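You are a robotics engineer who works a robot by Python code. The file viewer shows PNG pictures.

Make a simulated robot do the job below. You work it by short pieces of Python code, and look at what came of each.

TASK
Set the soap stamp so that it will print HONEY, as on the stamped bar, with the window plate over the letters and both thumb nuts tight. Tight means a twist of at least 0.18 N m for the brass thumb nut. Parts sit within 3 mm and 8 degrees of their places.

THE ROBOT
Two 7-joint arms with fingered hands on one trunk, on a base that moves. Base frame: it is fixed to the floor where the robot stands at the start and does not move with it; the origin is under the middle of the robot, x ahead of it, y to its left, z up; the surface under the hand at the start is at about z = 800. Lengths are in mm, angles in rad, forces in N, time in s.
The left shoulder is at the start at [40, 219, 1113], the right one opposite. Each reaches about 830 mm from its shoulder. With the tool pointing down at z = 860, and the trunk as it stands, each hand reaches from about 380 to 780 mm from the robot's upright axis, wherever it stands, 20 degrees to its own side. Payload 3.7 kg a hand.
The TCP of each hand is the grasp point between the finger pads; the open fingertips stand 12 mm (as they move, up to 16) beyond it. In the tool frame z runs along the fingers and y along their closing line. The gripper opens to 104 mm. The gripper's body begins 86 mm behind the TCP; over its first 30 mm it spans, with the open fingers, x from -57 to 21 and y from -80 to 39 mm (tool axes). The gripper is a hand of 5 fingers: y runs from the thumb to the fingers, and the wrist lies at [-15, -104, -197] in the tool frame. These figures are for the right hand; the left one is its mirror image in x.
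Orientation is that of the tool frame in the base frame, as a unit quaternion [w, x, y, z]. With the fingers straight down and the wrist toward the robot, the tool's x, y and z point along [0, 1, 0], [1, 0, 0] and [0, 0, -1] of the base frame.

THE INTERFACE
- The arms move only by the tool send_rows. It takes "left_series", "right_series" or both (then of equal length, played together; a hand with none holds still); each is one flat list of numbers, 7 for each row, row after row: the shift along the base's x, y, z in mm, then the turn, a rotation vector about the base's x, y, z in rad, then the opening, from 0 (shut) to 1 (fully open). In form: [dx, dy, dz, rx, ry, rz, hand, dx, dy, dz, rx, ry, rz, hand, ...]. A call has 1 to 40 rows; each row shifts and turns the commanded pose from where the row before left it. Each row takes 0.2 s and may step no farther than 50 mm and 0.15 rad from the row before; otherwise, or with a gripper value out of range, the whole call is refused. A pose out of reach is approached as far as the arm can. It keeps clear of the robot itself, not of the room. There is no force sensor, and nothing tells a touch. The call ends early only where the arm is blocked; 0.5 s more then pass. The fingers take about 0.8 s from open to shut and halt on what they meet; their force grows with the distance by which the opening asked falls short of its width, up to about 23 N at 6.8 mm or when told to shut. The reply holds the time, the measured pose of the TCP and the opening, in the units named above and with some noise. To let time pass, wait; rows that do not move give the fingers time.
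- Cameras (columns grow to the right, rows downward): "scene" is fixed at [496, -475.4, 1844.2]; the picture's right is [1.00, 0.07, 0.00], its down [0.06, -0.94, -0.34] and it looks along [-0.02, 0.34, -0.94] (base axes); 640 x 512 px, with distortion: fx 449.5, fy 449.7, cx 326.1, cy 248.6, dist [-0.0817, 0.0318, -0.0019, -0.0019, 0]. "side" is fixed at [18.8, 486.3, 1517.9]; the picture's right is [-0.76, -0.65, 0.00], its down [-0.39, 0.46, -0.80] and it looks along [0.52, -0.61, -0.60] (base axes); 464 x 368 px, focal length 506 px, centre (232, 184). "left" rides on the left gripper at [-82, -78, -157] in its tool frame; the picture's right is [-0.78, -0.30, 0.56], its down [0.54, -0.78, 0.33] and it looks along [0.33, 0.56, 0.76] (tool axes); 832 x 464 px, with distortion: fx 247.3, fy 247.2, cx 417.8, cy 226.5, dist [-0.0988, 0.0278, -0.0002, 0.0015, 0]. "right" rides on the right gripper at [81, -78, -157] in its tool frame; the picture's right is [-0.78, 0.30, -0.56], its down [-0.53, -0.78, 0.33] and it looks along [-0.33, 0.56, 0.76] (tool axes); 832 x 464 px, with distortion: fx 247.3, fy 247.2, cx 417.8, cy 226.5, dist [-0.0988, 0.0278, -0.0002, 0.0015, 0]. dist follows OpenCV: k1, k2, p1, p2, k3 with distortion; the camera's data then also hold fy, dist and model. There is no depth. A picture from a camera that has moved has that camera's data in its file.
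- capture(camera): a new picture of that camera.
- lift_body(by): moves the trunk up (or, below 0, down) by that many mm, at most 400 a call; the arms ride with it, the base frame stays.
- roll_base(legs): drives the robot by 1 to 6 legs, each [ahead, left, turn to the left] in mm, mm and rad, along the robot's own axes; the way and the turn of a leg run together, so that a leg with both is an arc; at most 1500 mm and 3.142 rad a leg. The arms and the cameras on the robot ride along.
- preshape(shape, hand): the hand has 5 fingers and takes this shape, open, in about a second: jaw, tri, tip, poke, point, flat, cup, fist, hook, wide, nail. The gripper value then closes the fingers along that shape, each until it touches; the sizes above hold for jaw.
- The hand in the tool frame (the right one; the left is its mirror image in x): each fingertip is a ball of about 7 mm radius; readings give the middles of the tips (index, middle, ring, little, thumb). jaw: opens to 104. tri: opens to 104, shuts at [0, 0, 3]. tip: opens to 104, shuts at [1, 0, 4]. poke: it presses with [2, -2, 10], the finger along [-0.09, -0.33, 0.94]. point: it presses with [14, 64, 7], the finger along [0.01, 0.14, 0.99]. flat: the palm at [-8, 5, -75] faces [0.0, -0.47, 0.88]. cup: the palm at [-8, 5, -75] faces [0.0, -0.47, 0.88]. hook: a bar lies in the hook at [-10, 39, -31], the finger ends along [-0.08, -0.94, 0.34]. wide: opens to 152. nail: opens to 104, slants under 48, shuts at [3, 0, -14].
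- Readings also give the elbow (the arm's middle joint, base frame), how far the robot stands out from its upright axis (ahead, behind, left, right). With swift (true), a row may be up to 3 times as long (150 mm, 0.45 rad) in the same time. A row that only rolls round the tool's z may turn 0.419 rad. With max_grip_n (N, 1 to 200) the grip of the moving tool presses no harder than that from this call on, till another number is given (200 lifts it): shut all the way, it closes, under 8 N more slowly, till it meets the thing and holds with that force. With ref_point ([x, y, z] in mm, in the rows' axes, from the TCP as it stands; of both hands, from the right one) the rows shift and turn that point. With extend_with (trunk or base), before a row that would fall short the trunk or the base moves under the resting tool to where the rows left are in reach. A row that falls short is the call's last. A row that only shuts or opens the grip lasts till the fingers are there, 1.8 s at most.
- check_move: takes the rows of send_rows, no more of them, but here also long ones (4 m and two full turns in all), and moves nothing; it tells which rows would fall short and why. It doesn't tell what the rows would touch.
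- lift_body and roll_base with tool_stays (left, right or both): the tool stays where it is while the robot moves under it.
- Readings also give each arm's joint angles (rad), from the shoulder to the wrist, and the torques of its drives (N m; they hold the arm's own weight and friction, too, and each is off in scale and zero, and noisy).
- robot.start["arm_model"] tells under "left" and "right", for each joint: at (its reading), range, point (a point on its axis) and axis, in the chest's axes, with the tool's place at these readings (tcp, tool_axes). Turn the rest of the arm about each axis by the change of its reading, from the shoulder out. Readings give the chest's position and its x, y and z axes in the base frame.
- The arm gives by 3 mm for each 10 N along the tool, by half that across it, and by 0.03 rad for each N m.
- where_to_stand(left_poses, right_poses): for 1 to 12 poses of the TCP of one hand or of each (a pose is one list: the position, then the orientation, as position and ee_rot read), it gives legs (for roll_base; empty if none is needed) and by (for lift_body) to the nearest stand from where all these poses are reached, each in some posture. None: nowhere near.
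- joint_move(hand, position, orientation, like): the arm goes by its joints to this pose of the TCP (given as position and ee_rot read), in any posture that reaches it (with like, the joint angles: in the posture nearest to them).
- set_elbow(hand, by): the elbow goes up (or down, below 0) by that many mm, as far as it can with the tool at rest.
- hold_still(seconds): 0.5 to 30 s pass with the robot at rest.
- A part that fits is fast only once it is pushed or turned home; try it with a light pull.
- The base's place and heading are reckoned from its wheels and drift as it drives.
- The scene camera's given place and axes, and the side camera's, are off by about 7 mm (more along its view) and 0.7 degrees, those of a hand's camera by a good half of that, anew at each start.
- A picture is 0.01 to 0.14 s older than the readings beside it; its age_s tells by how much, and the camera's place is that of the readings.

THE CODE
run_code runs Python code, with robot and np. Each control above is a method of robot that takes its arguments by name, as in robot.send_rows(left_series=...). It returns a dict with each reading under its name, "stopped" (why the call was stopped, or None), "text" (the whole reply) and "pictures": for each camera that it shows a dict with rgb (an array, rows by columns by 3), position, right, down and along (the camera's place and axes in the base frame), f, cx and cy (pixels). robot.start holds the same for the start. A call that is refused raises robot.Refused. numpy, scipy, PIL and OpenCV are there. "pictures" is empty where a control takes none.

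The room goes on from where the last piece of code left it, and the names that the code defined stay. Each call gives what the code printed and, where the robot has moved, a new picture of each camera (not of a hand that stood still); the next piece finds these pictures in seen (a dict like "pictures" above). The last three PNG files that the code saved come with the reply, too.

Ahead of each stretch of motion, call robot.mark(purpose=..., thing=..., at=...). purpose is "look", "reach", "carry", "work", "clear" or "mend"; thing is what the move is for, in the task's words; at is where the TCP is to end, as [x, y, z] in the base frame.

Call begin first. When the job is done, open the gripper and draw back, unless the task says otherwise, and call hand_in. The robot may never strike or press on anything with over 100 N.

Request:
begin()

```text
The code runs in /workdir/runs/start0.
t: 0.0
left_position: [565.7, 192.6, 1120.5]
left_ee_rot: [-0.001, 0.706, 0.708, -0.001]
left_gripper_width: 103.9
left_shape: jaw
left_fingertips: [[-5.8, 57.8, 2.5], [10.6, 59.0, 4.0], [27.4, 59.9, 0.2], [42.6, 57.2, -19.8], [0.3, -58.5, 2.1]]
left_joint angles: [1.705, 0.642, -1.073, 1.541, 1.157, -1.717, 0.768]
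left_joint torques: [13.39, -0.15, 6.1, -0.46, -0.58, 0.59, 0.02]
left_elbow: [301.8, 394.3, 1157.3]
right_position: [493.7, -257.6, 1126.4]
right_ee_rot: [-0.001, 0.707, 0.707, -0.001]
right_gripper_width: 103.7
right_shape: jaw
right_fingertips: [[5.8, 57.9, 3.3], [-10.5, 59.0, 4.2], [-28.4, 59.2, 0.0], [-42.8, 57.4, -18.7], [0.6, -58.3, 1.7]]
right_joint angles: [1.578, 0.853, -0.826, 1.805, -1.927, 1.873, -2.4]
right_joint torques: [12.37, 0.66, 5.77, -0.26, -0.59, -0.68, -0.01]
right_elbow: [257.3, -447.5, 1127.5]
trunk travel left (down, up): [-350.0, 121.0]
robot x, y, heading: [-1.3, 2.4, -0.001]
stands out: [641.0, 373.0, 473.0, 528.0]
chest position: [2.8, -0.4, 1112.5]
chest axes: [[1.0, 0.0, -0.0023], [0.0, 1.0, 0.0004], [0.0023, -0.0004, 1.0]]
at 0 s; pictures: scene, right, left, side
```

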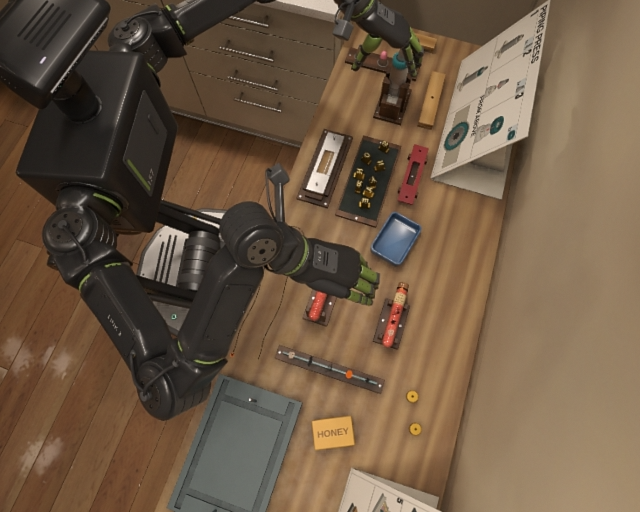

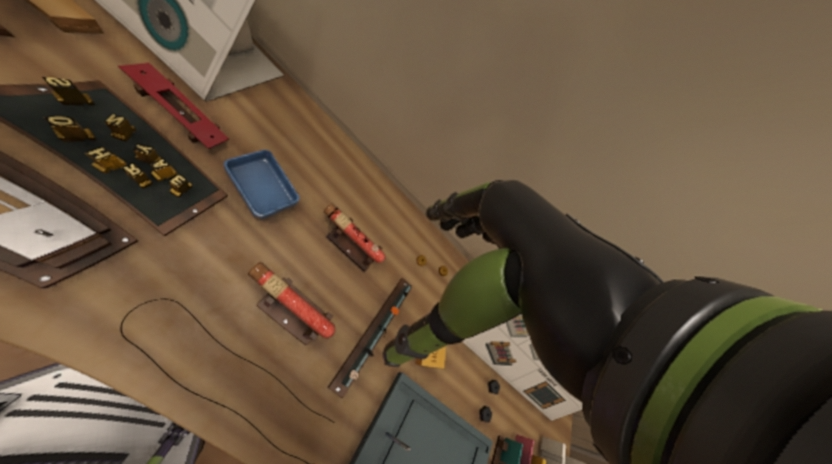

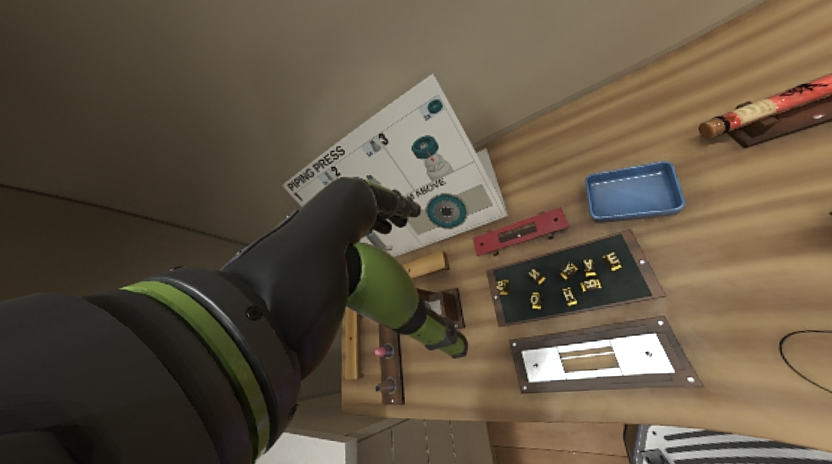

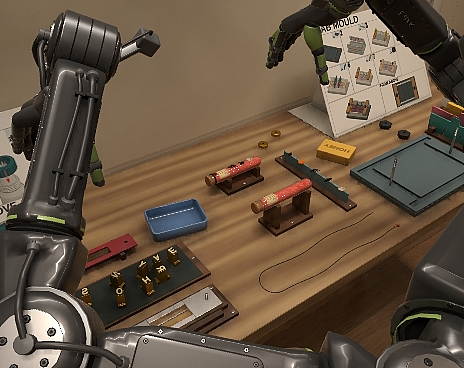

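```python
import numpy as np, cv2
from PIL import Image
S=robot.start
print(S.keys())
for k,v in S['pictures'].items():
    print(k,{a:(b if a!='rgb' else b.shape) for a,b in v.items()})
def crop(p,x0,y0,x1,y1,s,name):
    im=p['rgb'] if isinstance(p,dict) else p
    c=cv2.resize(np.ascontiguousarray(im[y0:y1,x0:x1]),None,fx=s,fy=s,interpolation=cv2.INTER_CUBIC)
    Image.fromarray(c).save(name)
P=S['pictures']
crop(P['scene'],280,100,460,250,6,'a.png')
crop(P['left'],460,190,720,410,4,'b.png')
crop(P['right'],0,50,260,300,4,'c.png')
print(S['arm_model'])
```

```text
dict_keys(['stopped', 'text', 't', 'left_position', 'left_ee_rot', 'left_gripper_width', 'left_shape', 'left_fingertips', 'left_joint angles', 'left_joint torques', 'left_elbow', 'right_position', 'right_ee_rot', 'right_gripper_width', 'right_shape', 'right_fingertips', 'right_joint angles', 'right_joint torques', 'right_elbow', 'trunk travel left (down, up)', 'robot x, y, heading', 'stands out', 'chest position', 'chest axes', 'pictures', 'arm_model'])
scene {'position': array([ 496. , -475.4, 1844.2]), 'right': array([0.9978, 0.0666, 0.    ]), 'down': array([ 0.0627, -0.9384, -0.3398]), 'along': array([-0.0226,  0.339 , -0.9405]), 'f': 449.5, 'cx': 326.1, 'cy': 248.6, 'fy': 449.7, 'dist': array([-0.0817,  0.0318, -0.0019, -0.0019,  0.    ]), 'model': 'radial', 'age_s': 0.045, 'rgb': (512, 640, 3)}
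right {'position': array([ 416.4, -176.5, 1283.6]), 'right': array([ 0.2958, -0.7762,  0.5567]), 'down': array([-0.7769, -0.5346, -0.3325]), 'along': array([ 0.5557, -0.3341, -0.7612]), 'f': 247.3, 'cx': 417.8, 'cy': 226.5, 'fy': 247.2, 'dist': array([-0.0988,  0.0278, -0.0002,  0.0015,  0.    ]), 'model': 'radial', 'age_s': 0.055, 'rgb': (464, 832, 3)}
left {'position': array([ 487.1,  108.3, 1277.6]), 'right': array([-0.2966, -0.7768, -0.5555]), 'down': array([-0.7772,  0.5344, -0.3323]), 'along': array([ 0.5549,  0.3331, -0.7622]), 'f': 247.3, 'cx': 417.8, 'cy': 226.5, 'fy': 247.2, 'dist': array([-0.0988,  0.0278, -0.0002,  0.0015,  0.    ]), 'model': 'radial', 'age_s': 0.038, 'rgb': (464, 832, 3)}
side {'position': array([  18.8,  486.3, 1517.9]), 'right': array([-0.7623, -0.6473,  0.    ]), 'down': array([-0.3863,  0.455 , -0.8023]), 'along': array([ 0.5193, -0.6116, -0.5969]), 'f': 505.5, 'cx': 232.0, 'cy': 184.0, 'age_s': 0.053, 'rgb': (368, 464, 3)}
{'left': {'at': [1.70501, 0.6428, -1.07338, 1.54182, 1.15803, -1.7174, 0.76725], 'range': [[-1.15192, 2.96706], [-0.40143, 2.56563], [-2.56563, 2.56563], [0.03491, 2.51327], [-2.86234, 2.86234], [-2.00713, 2.00713], [-3.00197, 3.00197]], 'point': [[37.4, 151.0, 0.6], [37.4, 219.5, 0.6], [112.9, 276.6, 10.9], [298.1, 395.6, 46.0], [358.6, 343.8, 99.1], [454.2, 207.3, 208.2], [487.4, 207.3, 164.4]], 'axis': [[0.0, -1.0, 0.0004], [-0.1361, 0.0004, 0.9907], [-0.7929, -0.5995, -0.1087], [0.403, -0.3822, -0.8316], [-0.4798, 0.6855, -0.5476], [-0.5522, -0.7209, -0.4188], [-0.6044, 0.0002, 0.7967]], 'slides': [False, False, False, False, False, False, False], 'tcp': [559.3, 192.2, 11.3], 'tool_axes': [[-0.0011, 1.0, -0.0011], [1.0, 0.0011, 0.0033], [0.0033, -0.0011, -1.0]]}, 'right': {'at': [1.57778, 0.85364, -0.82641, 1.8045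, -1.92684, 1.87274, -2.40035], 'range': [[-1.15192, 2.96706], [-0.40143, 2.56563], [-2.56563, 2.56563], [0.03491, 2.51327], [-2.86234, 2.86234], [-2.00713, 2.00713], [-3.00197, 3.00197]], 'point': [[37.4, -150.2, 0.7], [37.4, -218.7, 0.8], [100.0, -290.5, 1.4], [256.8, -448.2, 16.4], [307.9, -400.1, 81.8], [383.7, -271.7, 213.7], [417.0, -271.7, 169.9]], 'axis': [[0.0, -1.0, 0.0004], [0.0092, -0.0004, -1.0], [0.6572, -0.7537, 0.0063], [-0.5175, -0.445, 0.7309], [0.381, 0.645, 0.6625], [-0.5378, 0.7374, -0.4086], [0.6047, -0.0003, -0.7965]], 'slides': [False, False, False, False, False, False, False], 'tcp': [488.9, -256.8, 16.8], 'tool_axes': [[-0.0001, 1.0, -0.0004], [1.0, 0.0001, 0.0036], [0.0036, -0.0004, -1.0]]}}
at 0 s; pictures: a.png, b.png, c.png
```

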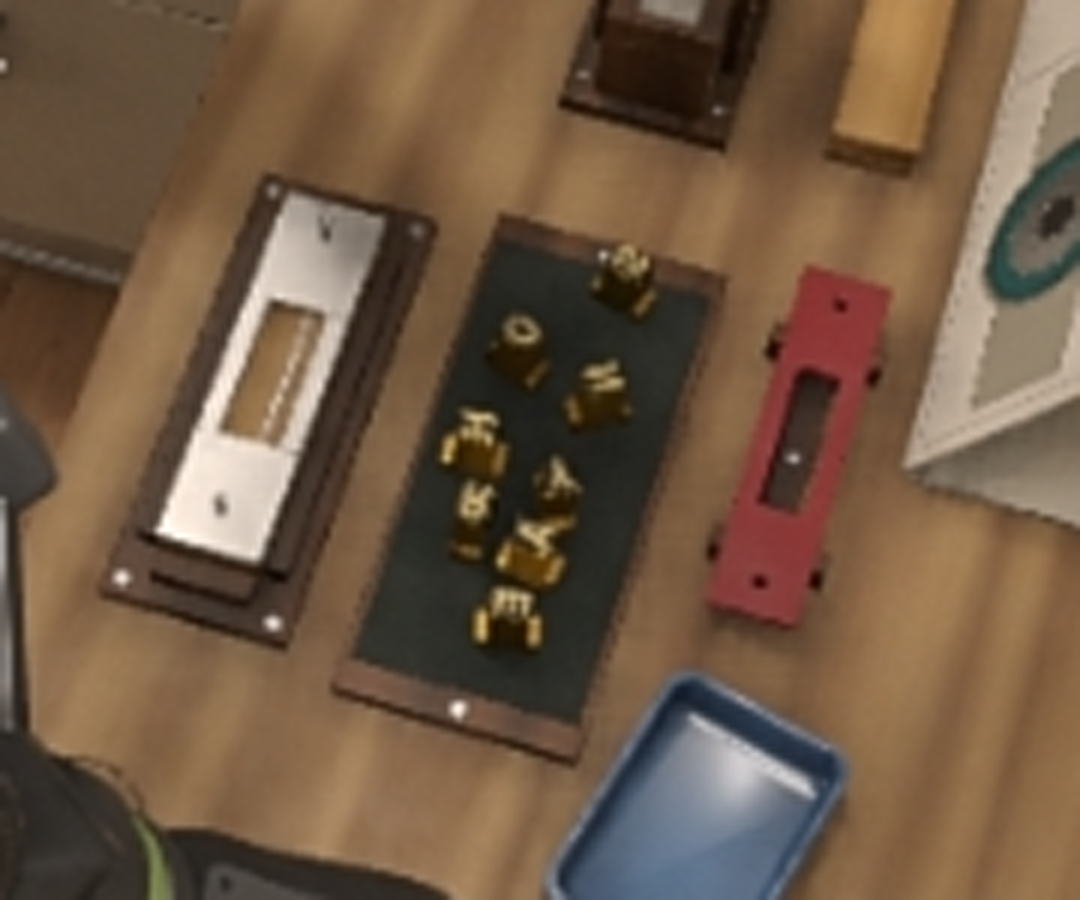

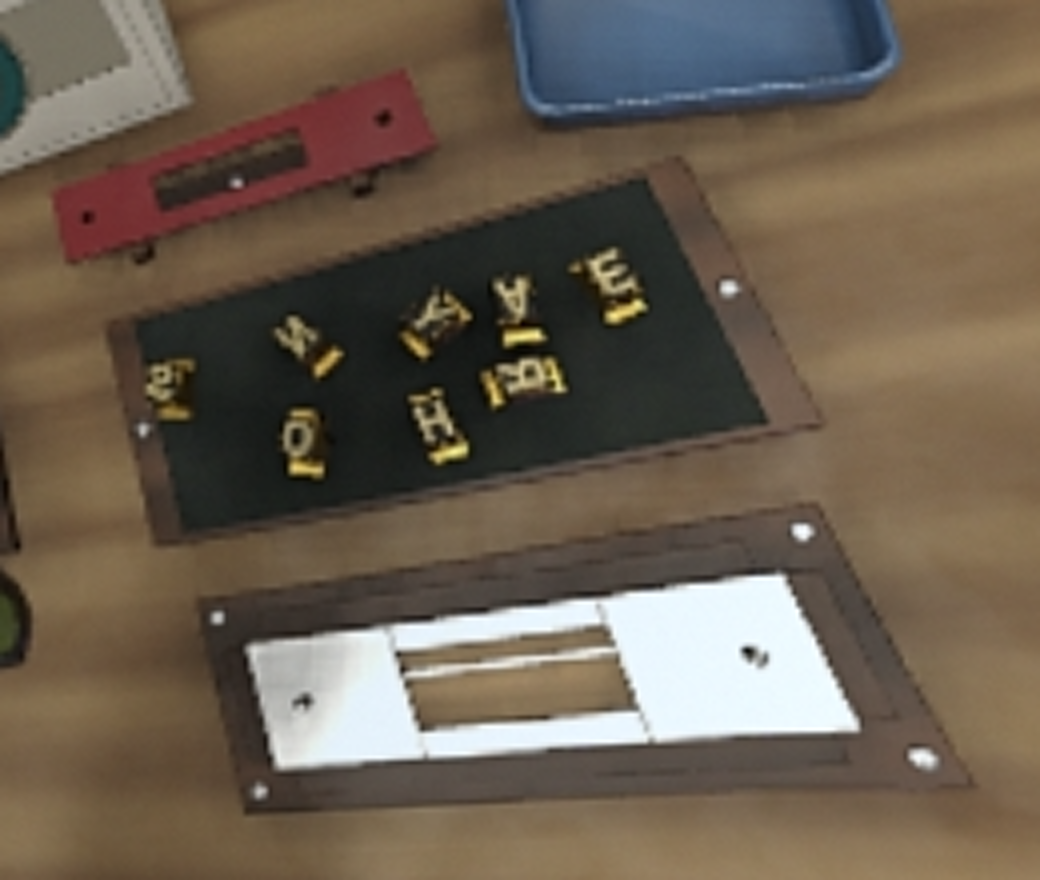

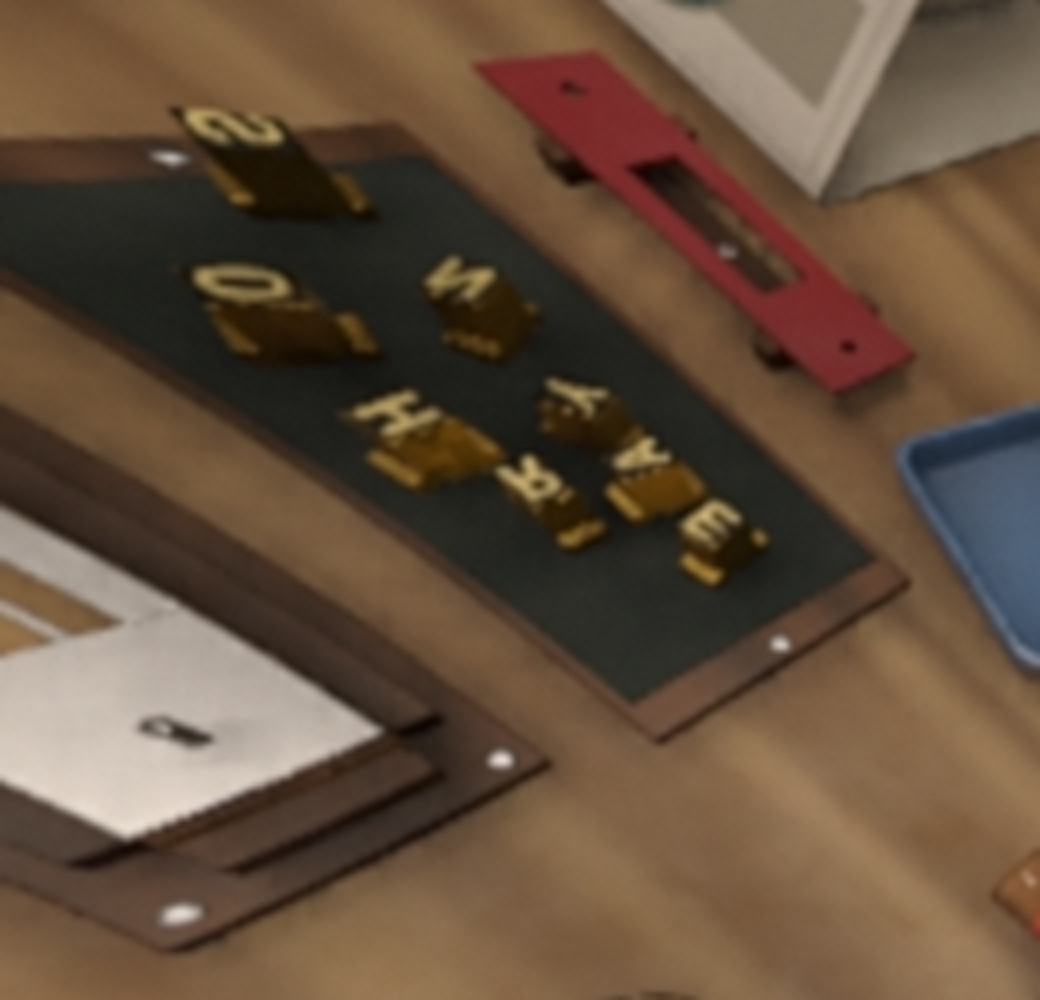

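```python
crop(P['side'],60,220,260,350,6,'a.png')
crop(P['side'],230,0,464,220,5,'b.png')
crop(P['scene'],260,330,460,512,5,'c.png')
```

```text
at 0 s; pictures: a.png, b.png, c.png
```

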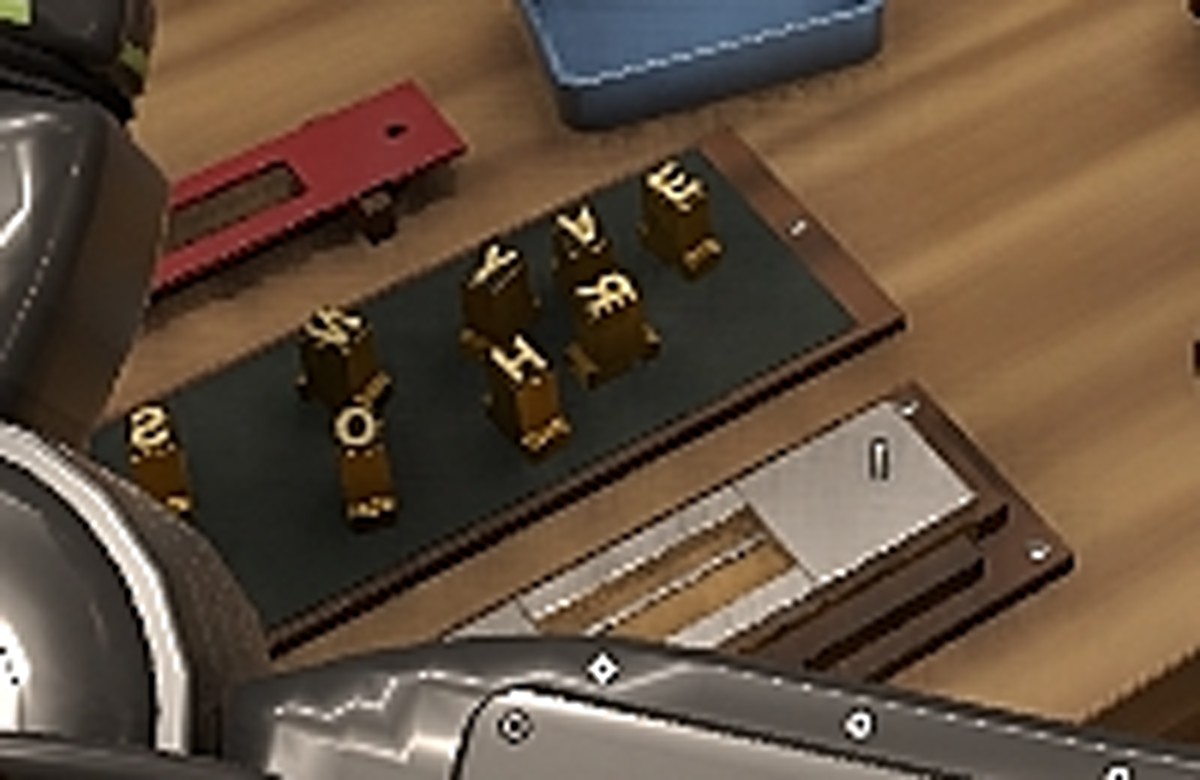

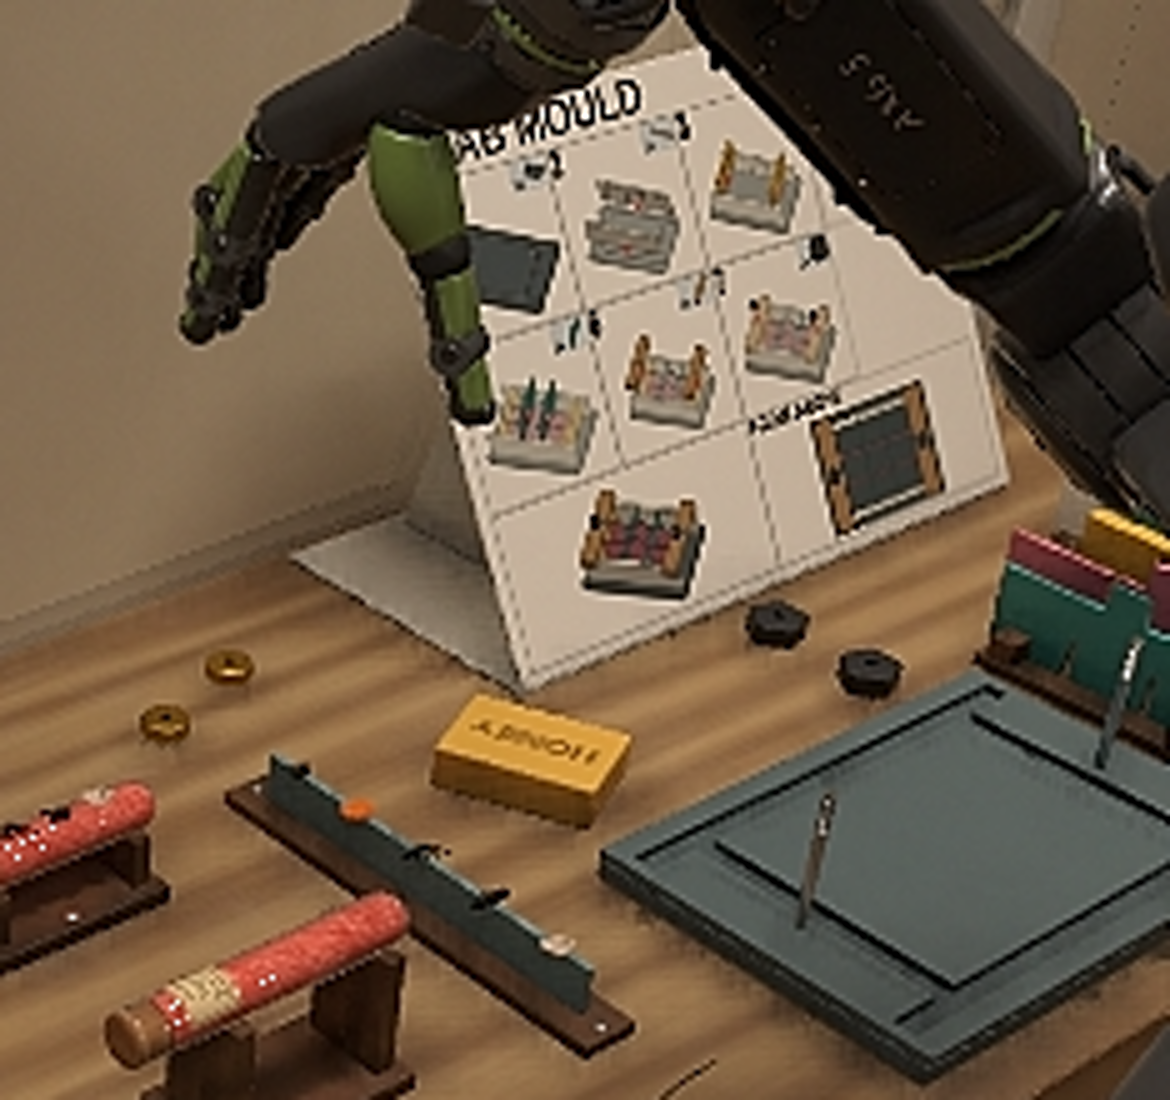

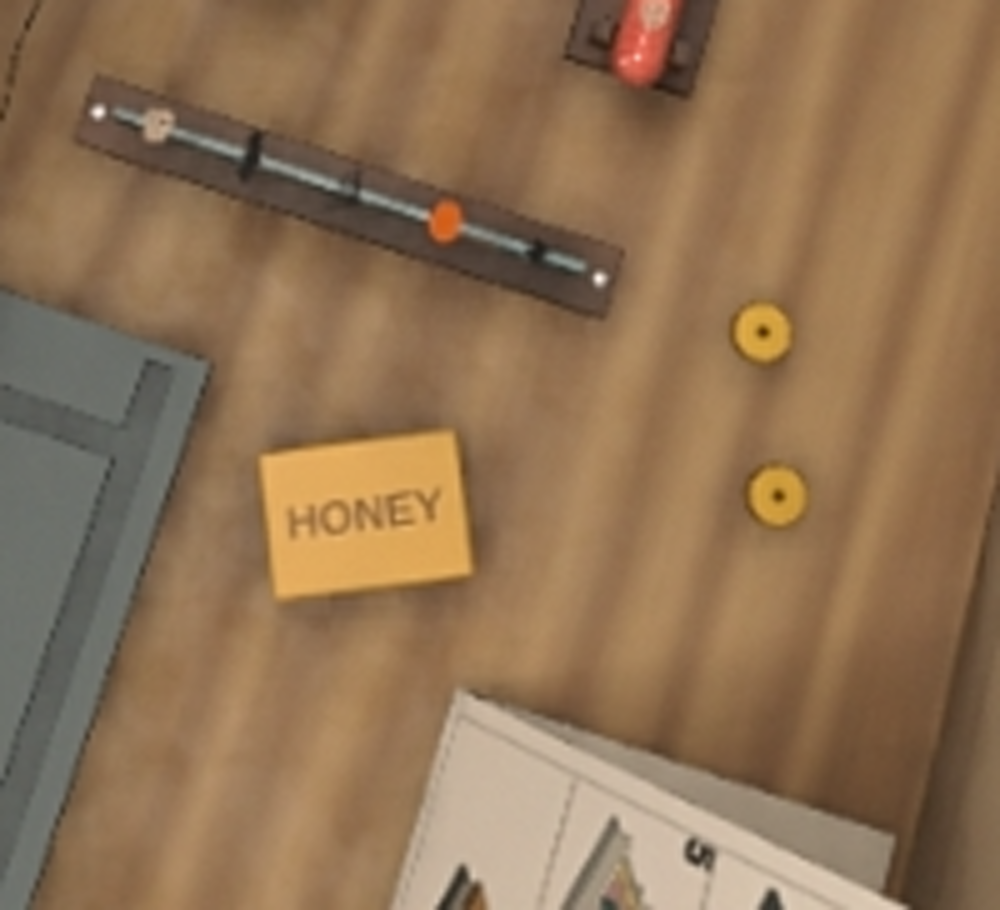

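```python
from scipy.spatial.transform import Rotation as Rot
from scipy.optimize import least_squares
import time
def camR(p): 
    R=np.array([p['right'],p['down'],p['along']],float)
    u,s,vt=np.linalg.svd(R); return u@vt
def camK(p): return np.array([[p['f'],0,p['cx']],[0,p.get('fy',p['f']),p['cy']],[0,0,1.]])
def camD(p): return np.array(p.get('dist',np.zeros(5)),float)
def proj(p,X):
    X=np.asarray(X,float); sh=X.shape[:-1]
    Xc=(X.reshape(-1,3)-p['position'])@camR(p).T
    x=Xc[:,0]/Xc[:,2]; y=Xc[:,1]/Xc[:,2]
    k1,k2,p1,p2,k3=camD(p); r2=x*x+y*y
    f=1+k1*r2+k2*r2*r2+k3*r2**3
    xd=x*f+2*p1*x*y+p2*(r2+2*x*x); yd=y*f+p1*(r2+2*y*y)+2*p2*x*y
    K=camK(p)
    return np.stack([K[0,0]*xd+K[0,2],K[1,1]*yd+K[1,2]],-1).reshape(sh+(2,))
def ray(p,uv):
    uv=np.asarray(uv,float).reshape(-1,1,2)
    n=cv2.undistortPointsIter(uv,camK(p),camD(p),None,None,(cv2.TERM_CRITERIA_COUNT|cv2.TERM_CRITERIA_EPS,100,1e-9)).reshape(-1,2)
    d=np.c_[n,np.ones(len(n))]@camR(p)
    return d/np.linalg.norm(d,axis=1,keepdims=True)
def onz(p,uv,z):
    d=ray(p,uv); t=(z-p['position'][2])/d[:,2]
    return (p['position']+d*t[:,None]).squeeze()
def tri(obs):
    A=np.zeros((3,3));b=np.zeros(3)
    for p,uv in obs:
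        d=ray(p,uv)[0]; M=np.eye(3)-np.outer(d,d); A+=M;b+=M@p['position']
    X=np.linalg.solve(A,b)
    return X,[np.round(proj(p,X)-np.array(uv),1) for p,uv in obs]
def avg(cam,n=8):
    ims=[];ps=[]
    for i in range(n):
        r=robot.capture(camera=cam); p=r['pictures'][cam]; ims.append(p['rgb'].astype(np.float32)); ps.append(p)
    q=dict(ps[-1]); q['rgb']=np.clip(np.mean(ims,0)+.5,0,255).astype(np.uint8)
    for k in ['position','right','down','along']: q[k]=np.mean([p[k] for p in ps],0)
    return q
A0={c:avg(c,6) for c in ['scene','side','left','right']}
for c in A0: print(c,A0[c]['position'],A0[c]['along'], np.abs(A0[c]['rgb'].astype(int)-P[c]['rgb']).mean())
def gcrop(p,x0,y0,x1,y1,s,name,step=10,gamma=1.0,pts=None):
    im=p['rgb'] if isinstance(p,dict) else p
    c=cv2.resize(np.ascontiguousarray(im[y0:y1,x0:x1]),None,fx=s,fy=s,interpolation=cv2.INTER_CUBIC)
    if gamma!=1: c=(255*(c/255.)**gamma).astype(np.uint8)
    if step:
        for x in range((x0//step+1)*step,x1,step):
            u=int((x-x0+.5)*s); cv2.line(c,(u,0),(u,8),(0,255,255),1); cv2.putText(c,str(x),(u-12,20),0,.35,(0,255,255),1)
        for y in range((y0//step+1)*step,y1,step):
            v=int((y-y0+.5)*s); cv2.line(c,(0,v),(8,v),(0,255,255),1); cv2.putText(c,str(y),(10,v+4),0,.35,(0,255,255),1)
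    if pts is not None:
        for u,v in np.reshape(pts,(-1,2)): cv2.circle(c,(int((u-x0+.5)*s),int((v-y0+.5)*s)),2,(255,0,255),-1)
    if name: Image.fromarray(c).save(name)
    return c
gcrop(A0['left'],490,240,650,320,8,'a.png',gamma=.7)
gcrop(A0['right'],30,65,210,210,7,'b.png',gamma=.6)
gcrop(A0['side'],70,235,200,320,9,'c.png',gamma=.6)
```

```text
scene [ 496.  -475.4 1844.2] [-0.0226  0.339  -0.9405] 0.6307261149088542
side [  18.8  486.3 1517.9] [ 0.5193 -0.6116 -0.5969] 0.6238618971764118
left [ 487.1  108.3 1277.6] [ 0.5549  0.3331 -0.7622] 3.368222777133068
right [ 416.4 -176.5 1283.6] [ 0.5557 -0.3341 -0.7612] 2.421009822612732
at 0 s; pictures: a.png, b.png, c.png
```

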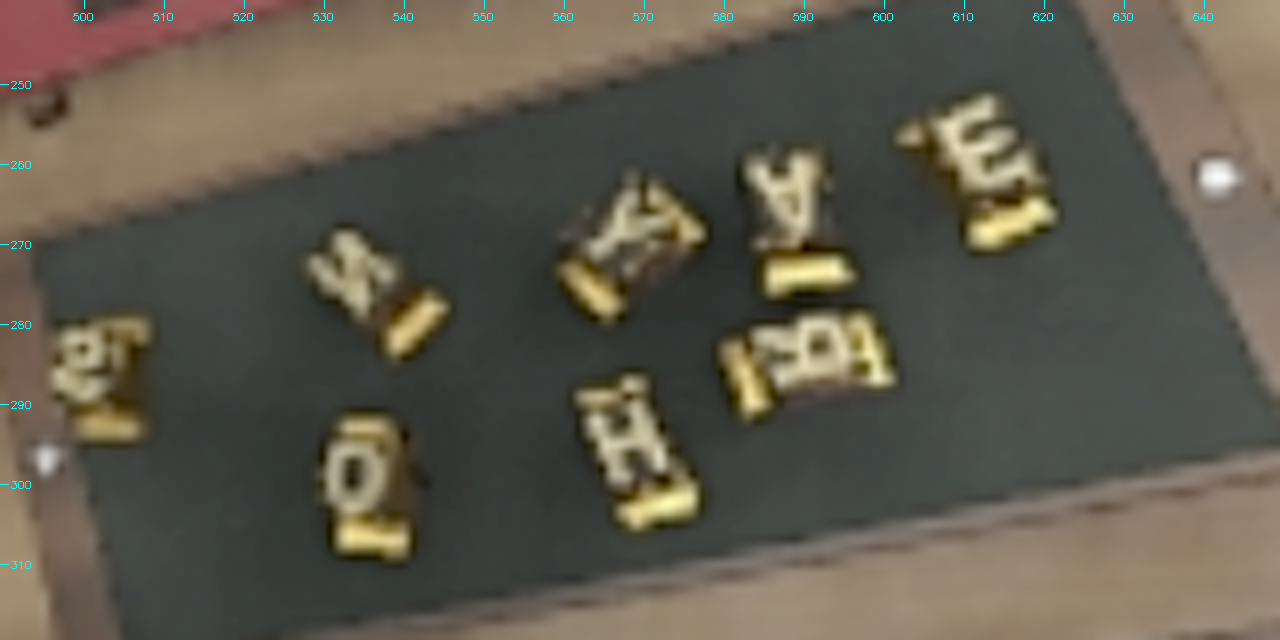

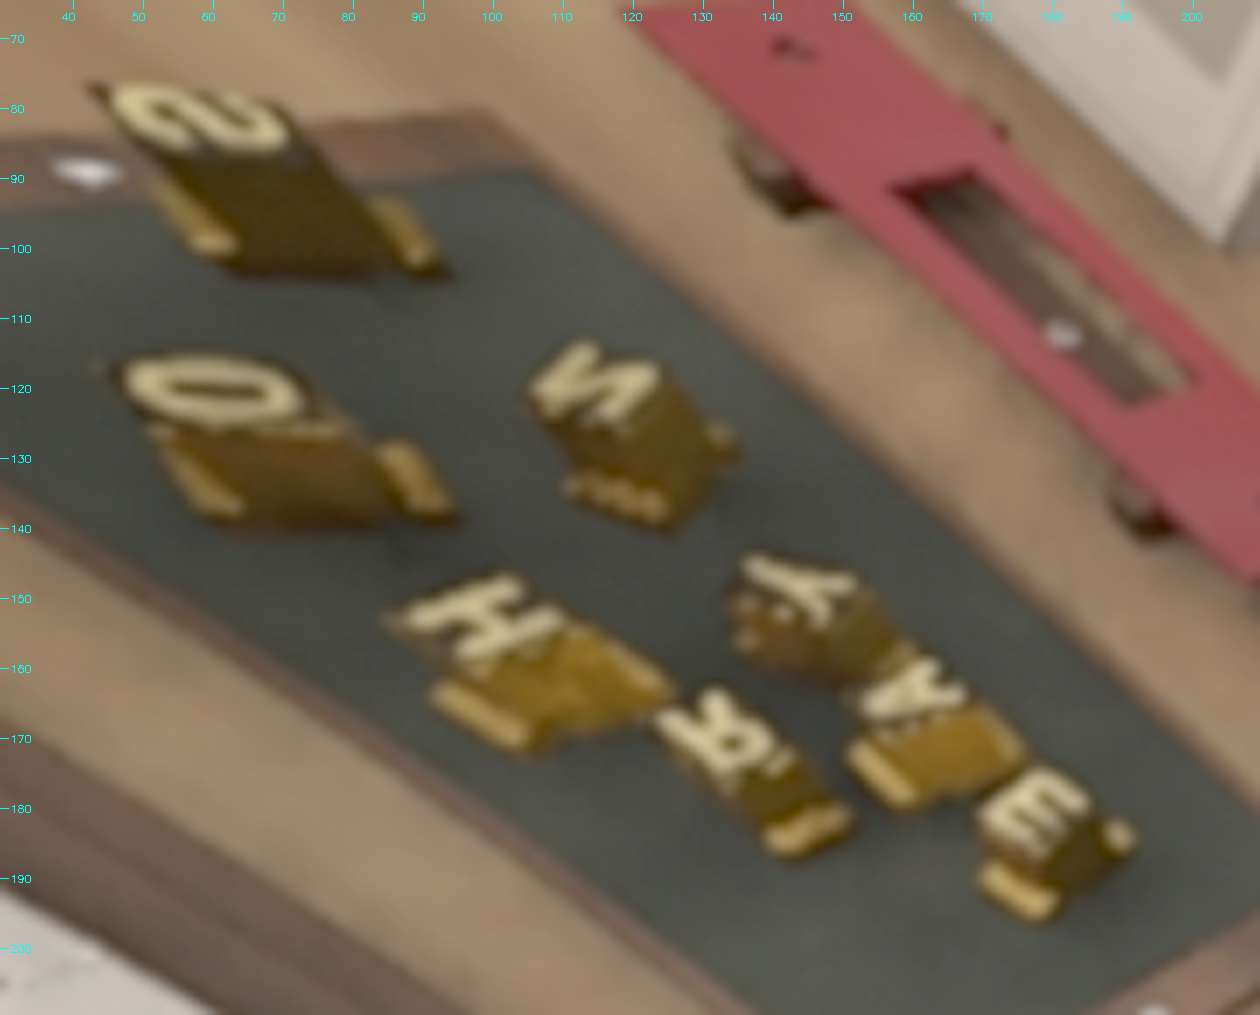

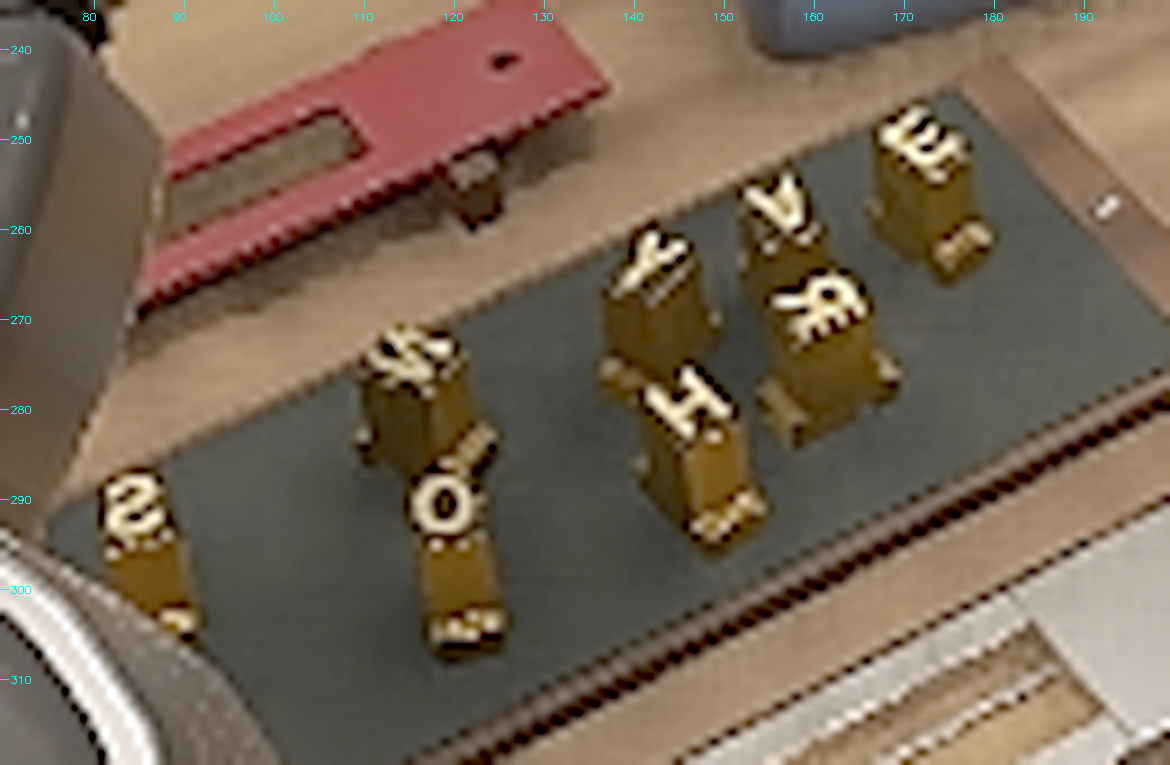

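```python
def blob(p,uv,r=3,sign=1,ch=None):
    im=(p['rgb'] if isinstance(p,dict) else p).astype(float)
    g=im.min(2) if ch is None else im[...,ch]
    u,v=uv
    for it in range(4):
        x0,y0=int(round(u))-r,int(round(v))-r
        w=sign*g[y0:y0+2*r+1,x0:x0+2*r+1]
        bg=np.median(np.r_[w[0],w[-1],w[:,0],w[:,-1]])
        w=w-bg; w=np.clip(w-0.3*w.max(),0,None)
        yy,xx=np.mgrid[y0:y0+2*r+1,x0:x0+2*r+1]
        u,v=(w*xx).sum()/w.sum(),(w*yy).sum()/w.sum()
    return np.array([u,v])
def c2p(x0,y0,s): return lambda x,y:(x0+(x+.5)/s-.5,y0+(y+.5)/s-.5)
sc=c2p(280,100,6); lf=c2p(460,190,4); rt=c2p(0,50,4); sd=c2p(60,220,6)
F={
 'sb_nl':dict(scene=sc(272,190),left=lf(259,791)),
 'sb_fl':dict(scene=sc(417,230),left=lf(217,617)),
 'sb_nr':dict(scene=sc(121,577),left=lf(922,757),right=rt(180,914),side=sd(1040,553)),
 'sb_fr':dict(scene=sc(272,623),left=lf(802,531),right=rt(500,760),side=sd(908,407)),
 'mat_r':dict(scene=sc(458,709),left=lf(729,288),right=rt(780,643),side=sd(798,227)),
 'mat_l':dict(left=lf(143,429),right=rt(170,157)),
 'rest':dict(scene=sc(793,457),left=lf(237,182),right=rt(727,251)),
}
H={'ph_l':dict(scene=sc(840,304),left=lf(88,217),right=rt(572,88)),
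 'ph_r':dict(scene=sc(759,581),left=lf(383,118),right=rt(849,346),side=sd(396,130))}
obs={}
for k,d in F.items(): obs[k]={c:blob(A0[c],uv,4 if c in('right',) else 3) for c,uv in d.items()}
for k,d in H.items(): obs[k]={c:blob(A0[c],uv,3,-1,0) for c,uv in d.items()}
for k,d in obs.items():
    X,e=tri([(A0[c],uv) for c,uv in d.items()]); print(k,X.round(1),list(d),e)
gcrop(A0['right'],220,150,480,420,4,'a.png',gamma=.8)
gcrop(A0['left'],560,50,832,280,4,'b.png',gamma=.8)
gcrop(A0['side'],130,110,380,260,5,'c.png',gamma=.8)
```

```text
sb_nl [444.5 254.8 749.5] ['scene', 'left'] [array([-2.1, -0.5]), array([-1.1, -3.7])]
sb_fl [510.9 227.6 794.9] ['scene', 'left'] [array([-0.5,  0. ]), array([-0.5, -0.8])]
sb_nr [392.7  41.7 805. ] ['scene', 'left', 'right', 'side'] [array([-0.4, -1.1]), array([-0.4,  1.8]), array([ 9.9, -1.7]), array([ 0.9, -0.2])]
sb_fr [459.1  26.3 802.9] ['scene', 'left', 'right', 'side'] [array([-0.3, -1.4]), array([-1.9,  1. ]), array([ 5.6, -0.4]), array([ 1.7, -0.2])]
mat_r [539.3  -8.9 804.7] ['scene', 'left', 'right', 'side'] [array([-0.4, -1.5]), array([-0.7,  0.5]), array([3.7, 0.1]), array([0.8, 0.4])]
mat_l [589.4 215.7 817.3] ['left', 'right'] [array([0.4, 1.2]), array([ 2.9, -0.4])]
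rest [679.7 124.3 800.1] ['scene', 'left', 'right'] [array([-1.2, -1.8]), array([-0.8,  0.1]), array([4.6, 2. ])]
ph_l [697.4 193.9 817.1] ['scene', 'left', 'right'] [array([-1.4, -2.1]), array([-0.7,  0.1]), array([6.9, 3.3])]
ph_r [663.9  54.7 817.2] ['scene', 'left', 'right', 'side'] [array([-0.6, -2.1]), array([-0.9,  0. ]), array([4. , 1.2]), array([1. , 0.6])]
at 0 s; pictures: a.png, b.png, c.png
```

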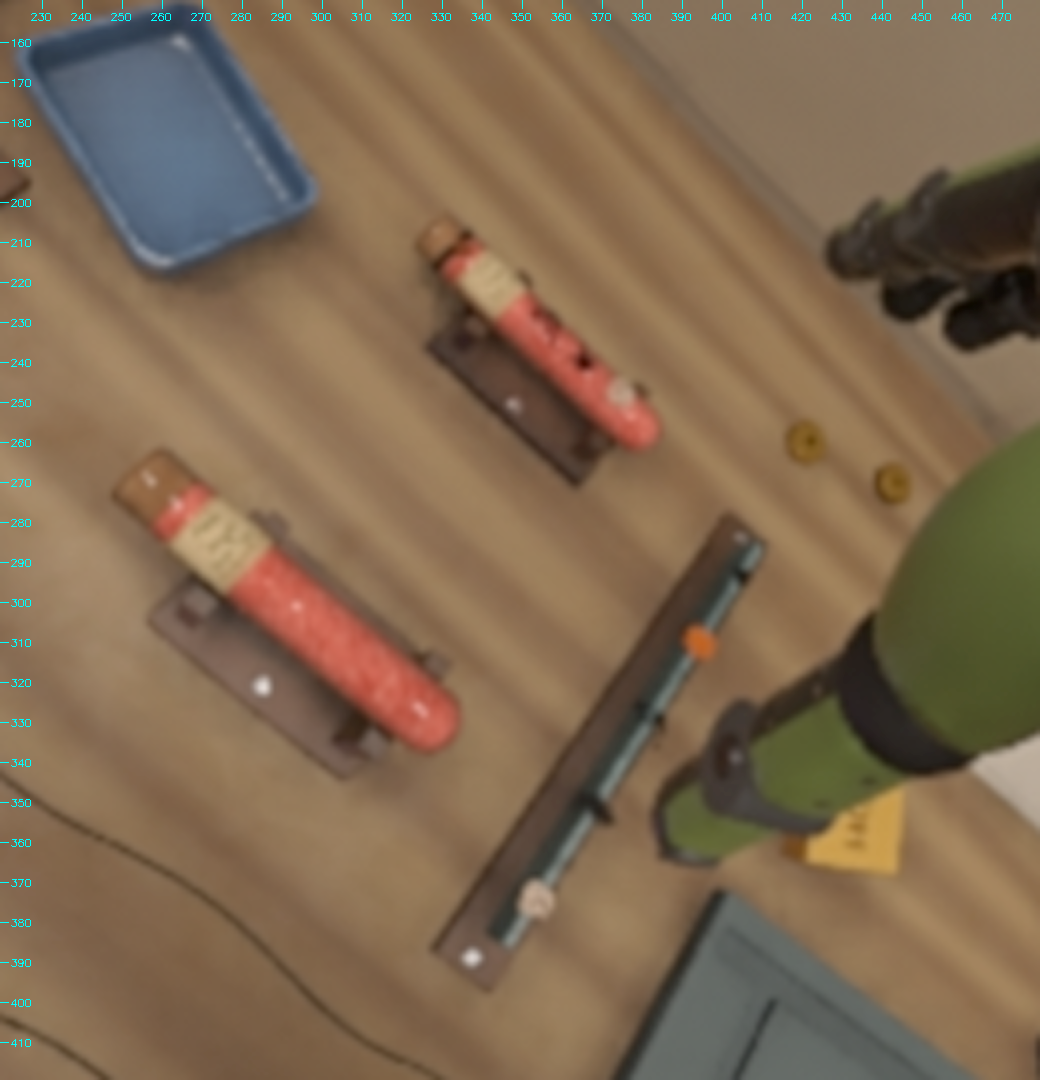

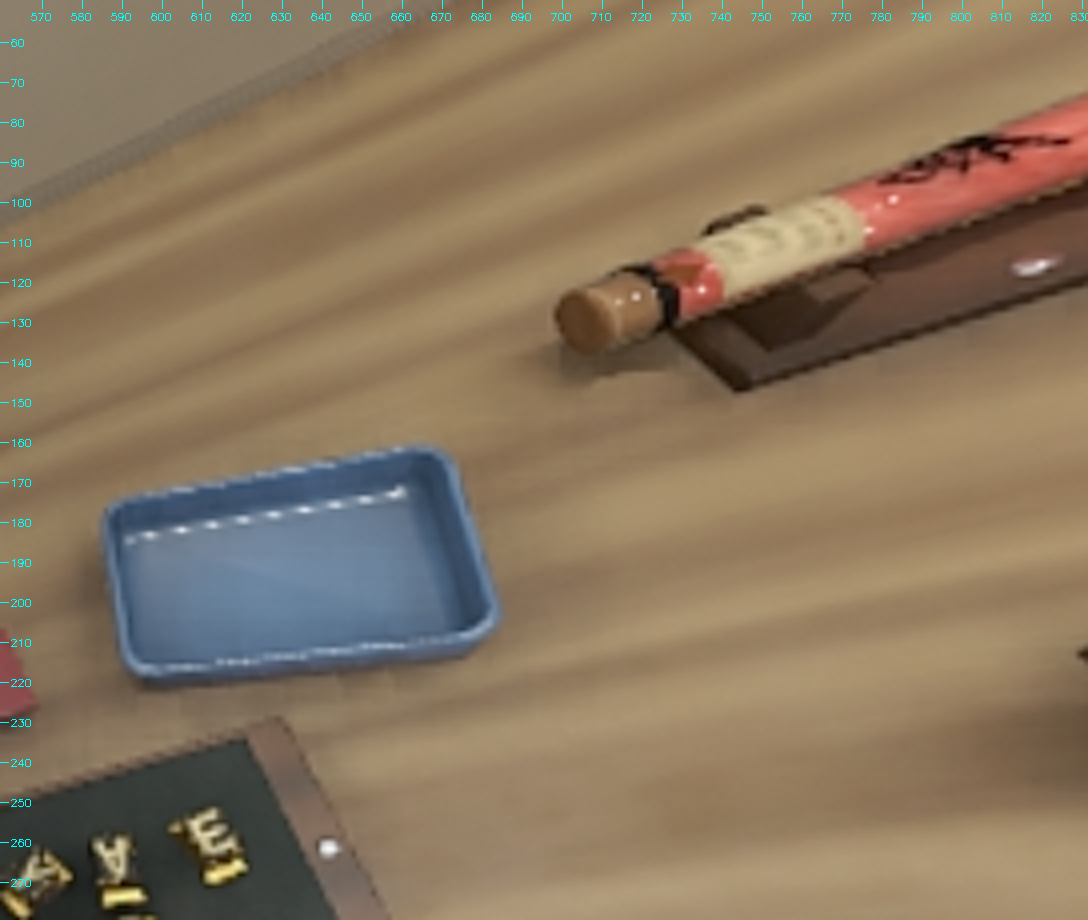

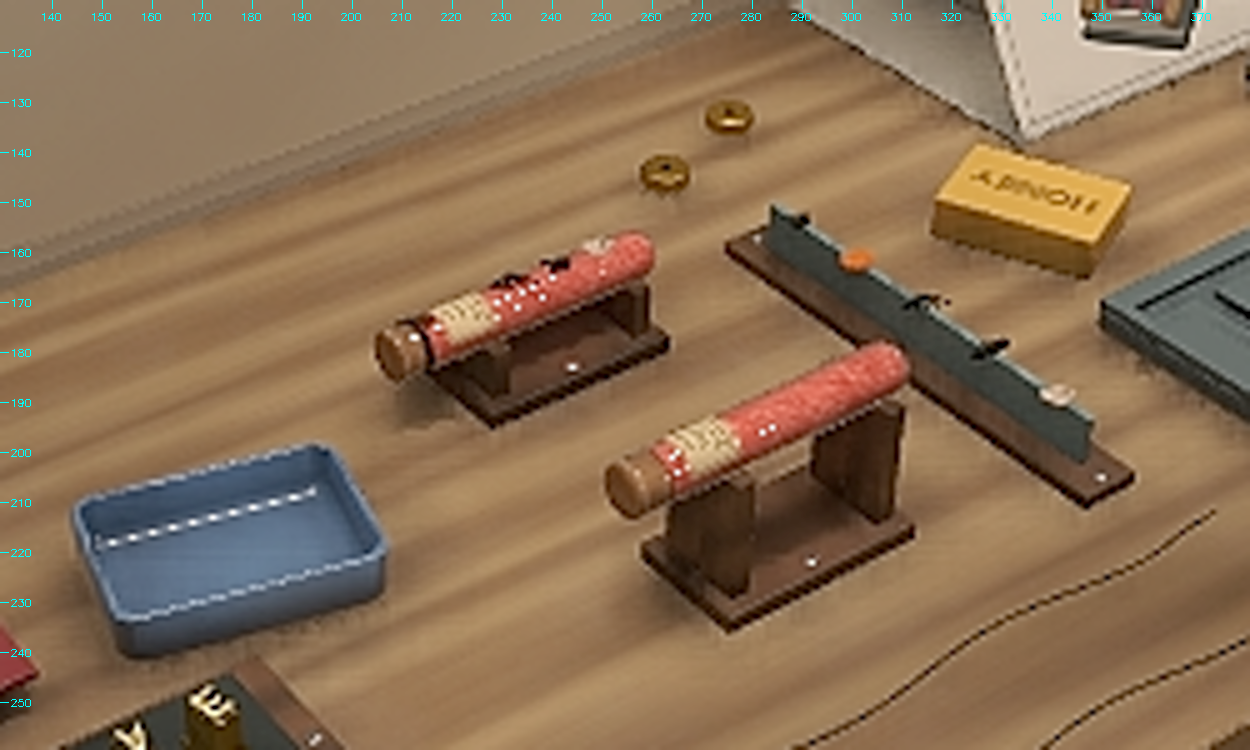

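```python
sc2=c2p(260,330,5); rt2=c2p(220,150,4); sd2=c2p(130,110,5); lf2=c2p(560,50,4)
F2={'rail_n':dict(scene=sc2(98,111),right=rt2(472,957),side=sd2(1101,477)),
'rail_f':dict(scene=sc2(599,278),right=rt2(740,538),side=sd2(757,240)),
'st1':dict(right=rt2(262,685),side=sd2(811,562)),
'st2':dict(right=rt2(513,404),side=sd2(572,367),left=lf2(1033,265))}
for k,d in F2.items(): obs[k]={c:blob(A0[c],uv,3 if c!='side' else 2) for c,uv in d.items()}
obs['orange']=dict(scene=np.array(sc2(445,221)),right=np.array(rt2(700,643)),side=np.array(sd2(856,260)))
obs['nut1']=dict(scene=np.array(sc2(763,331)),right=np.array(rt2(809,440)),side=np.array(sd2(665,167)))
obs['nut2']=dict(scene=np.array(sc2(778,495)),right=np.array(rt2(897,482)),side=np.array(sd2(730,110)))
def adj(p,d):
    q=dict(p); R=camR(p); R2=R@Rot.from_rotvec(d[3:]).as_matrix()   # world-frame rotation
    q['right'],q['down'],q['along']=R2; q['position']=np.array(p['position'])+d[:3]; return q
cams=['scene','side','left','right']
names=list(obs)
X0=np.array([tri([(A0[c],uv) for c,uv in obs[k].items()])[0] for k in names])
def res(x):
    C={c:adj(A0[c],x[6*i:6*i+6]) for i,c in enumerate(cams)}
    X=x[24:].reshape(-1,3); r=[]
    for k,Xk in zip(names,X):
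        for c,uv in obs[k].items(): r+=list((proj(C[c],Xk)-uv)/0.4)
    for i,c in enumerate(cams):
        s=1 if i<2 else .6
        r+=list(x[6*i:6*i+3]/(5*s))+list(x[6*i+3:6*i+6]/(0.008*s))
    zs=[X[names.index(k),2] for k in ['sb_nl','sb_fl','sb_nr','sb_fr']]
    r+=list((np.array(zs)-np.mean(zs))/.3)
    r+=[(X[names.index('ph_l'),2]-X[names.index('ph_r'),2])/.3,(X[names.index('mat_l'),2]-X[names.index('mat_r'),2])/.3,(X[names.index('rail_n'),2]-X[names.index('rail_f'),2])/.3,(X[names.index('nut1'),2]-X[names.index('nut2'),2])/.3]
    return np.array(r)
sol=least_squares(res,np.r_[np.zeros(24),X0.ravel()],loss='soft_l1',x_scale='jac')
print(sol.x[:24].reshape(4,6).round(4))
C0={c:adj(A0[c],sol.x[6*i:6*i+6]) for i,c in enumerate(cams)}
XL=dict(zip(names,sol.x[24:].reshape(-1,3)))
for k in names: print(k,XL[k].round(1),{c:(proj(C0[c],XL[k])-uv).round(1).tolist() for c,uv in obs[k].items()})
```

```text
[[ 2.8452e+00 -4.6730e-01 -1.7325e+00 -4.8000e-03 -2.0000e-04 -1.2200e-02]
 [ 9.6450e-01 -8.1920e-01  2.7509e+00  0.0000e+00 -6.1000e-03  5.0000e-04]
 [-1.8132e+00  1.7496e+00  2.1959e+00 -6.0000e-04 -8.0000e-04  9.0000e-04]
 [ 3.2240e-01 -1.1244e+00 -2.8087e+00  2.4000e-03  1.1000e-03  4.2000e-03]]
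sb_nl [441.7 242.8 804.1] {'scene': [-1.3, -6.5], 'left': [0.1, -0.4]}
sb_fl [506.8 227.7 804.2] {'scene': [0.2, -0.1], 'left': [0.1, 0.1]}
sb_nr [390.9  42.1 804.2] {'scene': [0.3, 0.2], 'left': [0.1, 0.6], 'right': [0.1, -0.0], 'side': [-0.4, 0.3]}
sb_fr [457.   26.  804.1] {'scene': [0.2, 0.0], 'left': [-0.3, 0.1], 'right': [-0.0, 0.1], 'side': [0.8, -0.8]}
mat_r [537.4  -8.7 804.9] {'scene': [-0.0, 0.3], 'left': [0.1, -0.1], 'right': [-0.1, -0.1], 'side': [-0.2, 0.1]}
mat_l [592.9 220.4 804.9] {'left': [0.1, -0.0], 'right': [-0.0, -0.1]}
rest [677.4 124.8 801.7] {'scene': [-0.2, 0.2], 'left': [-0.1, -0.2], 'right': [-0.1, -0.0]}
ph_l [695.1 194.8 818.3] {'scene': [-0.1, -0.0], 'left': [-0.1, 0.0], 'right': [0.1, 0.0]}
ph_r [661.2  55.1 818.3] {'scene': [-0.1, -0.0], 'left': [0.0, -0.1], 'right': [-0.0, -0.0], 'side': [-0.0, 0.0]}
rail_n [ 382.9 -354.3  808.1] {'scene': [0.1, -0.5], 'right': [0.1, 0.2], 'side': [-0.0, -0.5]}
rail_f [ 613.1 -413.7  808.2] {'scene': [0.1, 1.1], 'right': [-0.6, -3.7], 'side': [0.7, 0.6]}
st1 [ 448.2 -223.2  806.3] {'right': [-0.0, -0.0], 'side': [0.0, 0.0]}
st2 [ 611.6 -261.3  809.8] {'right': [-0.1, 0.2], 'side': [0.1, -0.1], 'left': [-0.0, -0.1]}
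orange [ 542.3 -393.5  832.8] {'scene': [0.2, -0.0], 'right': [-0.1, -0.1], 'side': [0.4, -0.0]}
nut1 [ 686.5 -428.8  809.4] {'scene': [-0.0, -0.1], 'right': [0.2, 0.2], 'side': [-0.3, 0.0]}
nut2 [ 694.8 -497.6  809.4] {'scene': [-0.1, 0.0], 'right': [0.2, 0.1], 'side': [-0.3, 0.1]}
at 0 s; pictures: none, as the robot has not moved
```

```python
def rect(p,c,ang,w,h,z,s=6,gamma=.7,grid=10,name=None):
    # top view: picture up = direction ang (rad, base), right = ang-90deg ; c centre xy
    up=np.array([np.cos(ang),np.sin(ang)]); rg=np.array([np.sin(ang),-np.cos(ang)])
    W,Hh=int(w*s),int(h*s)
    a=(np.arange(W)+.5)/s-w/2; b=h/2-(np.arange(Hh)+.5)/s
    XY=np.array(c[:2])+a[None,:,None]*rg+b[:,None,None]*up
    uv=proj(p,np.dstack([XY,np.full((Hh,W),z)])).astype(np.float32)
    im=cv2.remap(p['rgb'],uv[...,0],uv[...,1],cv2.INTER_CUBIC)
    im=(255*(im/255.)**gamma).astype(np.uint8)
    if grid:
        for t in np.arange(-(w//2//grid)*grid,w/2,grid):
            u=int((t+w/2)*s); cv2.line(im,(u,0),(u,8),(0,255,255),1); cv2.putText(im,'%d'%t,(u-8,20),0,.35,(0,255,255),1)
        for t in np.arange(-(h//2//grid)*grid,h/2,grid):
            v=int((h/2-t)*s); cv2.line(im,(0,v),(8,v),(0,255,255),1); cv2.putText(im,'%d'%t,(10,v+4),0,.35,(0,255,255),1)
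    if name: Image.fromarray(im).save(name)
    return im
def save(im,n): Image.fromarray(im).save(n)
TA=np.radians(-14.0)
cS=np.mean([XL[k] for k in ['sb_nl','sb_fl','sb_nr','sb_fr']],0); print(cS)
save(np.vstack([rect(C0[c],cS,TA,240,80,830,4) for c in cams]),'a.png')
cM=(XL['mat_l']+XL['mat_r'])/2; print(cM)
save(np.vstack([rect(C0[c],cM,TA,250,100,830,4) for c in cams[:2]]),'b.png')
save(np.vstack([rect(C0[c],cM,TA,250,100,830,4) for c in cams[2:]]),'c.png')
```

```text
[449.10216839 134.66983659 804.1666279 ]
[565.11840454 105.87779832 804.87336619]
at 0 s; pictures: a.png, b.png, c.png
```

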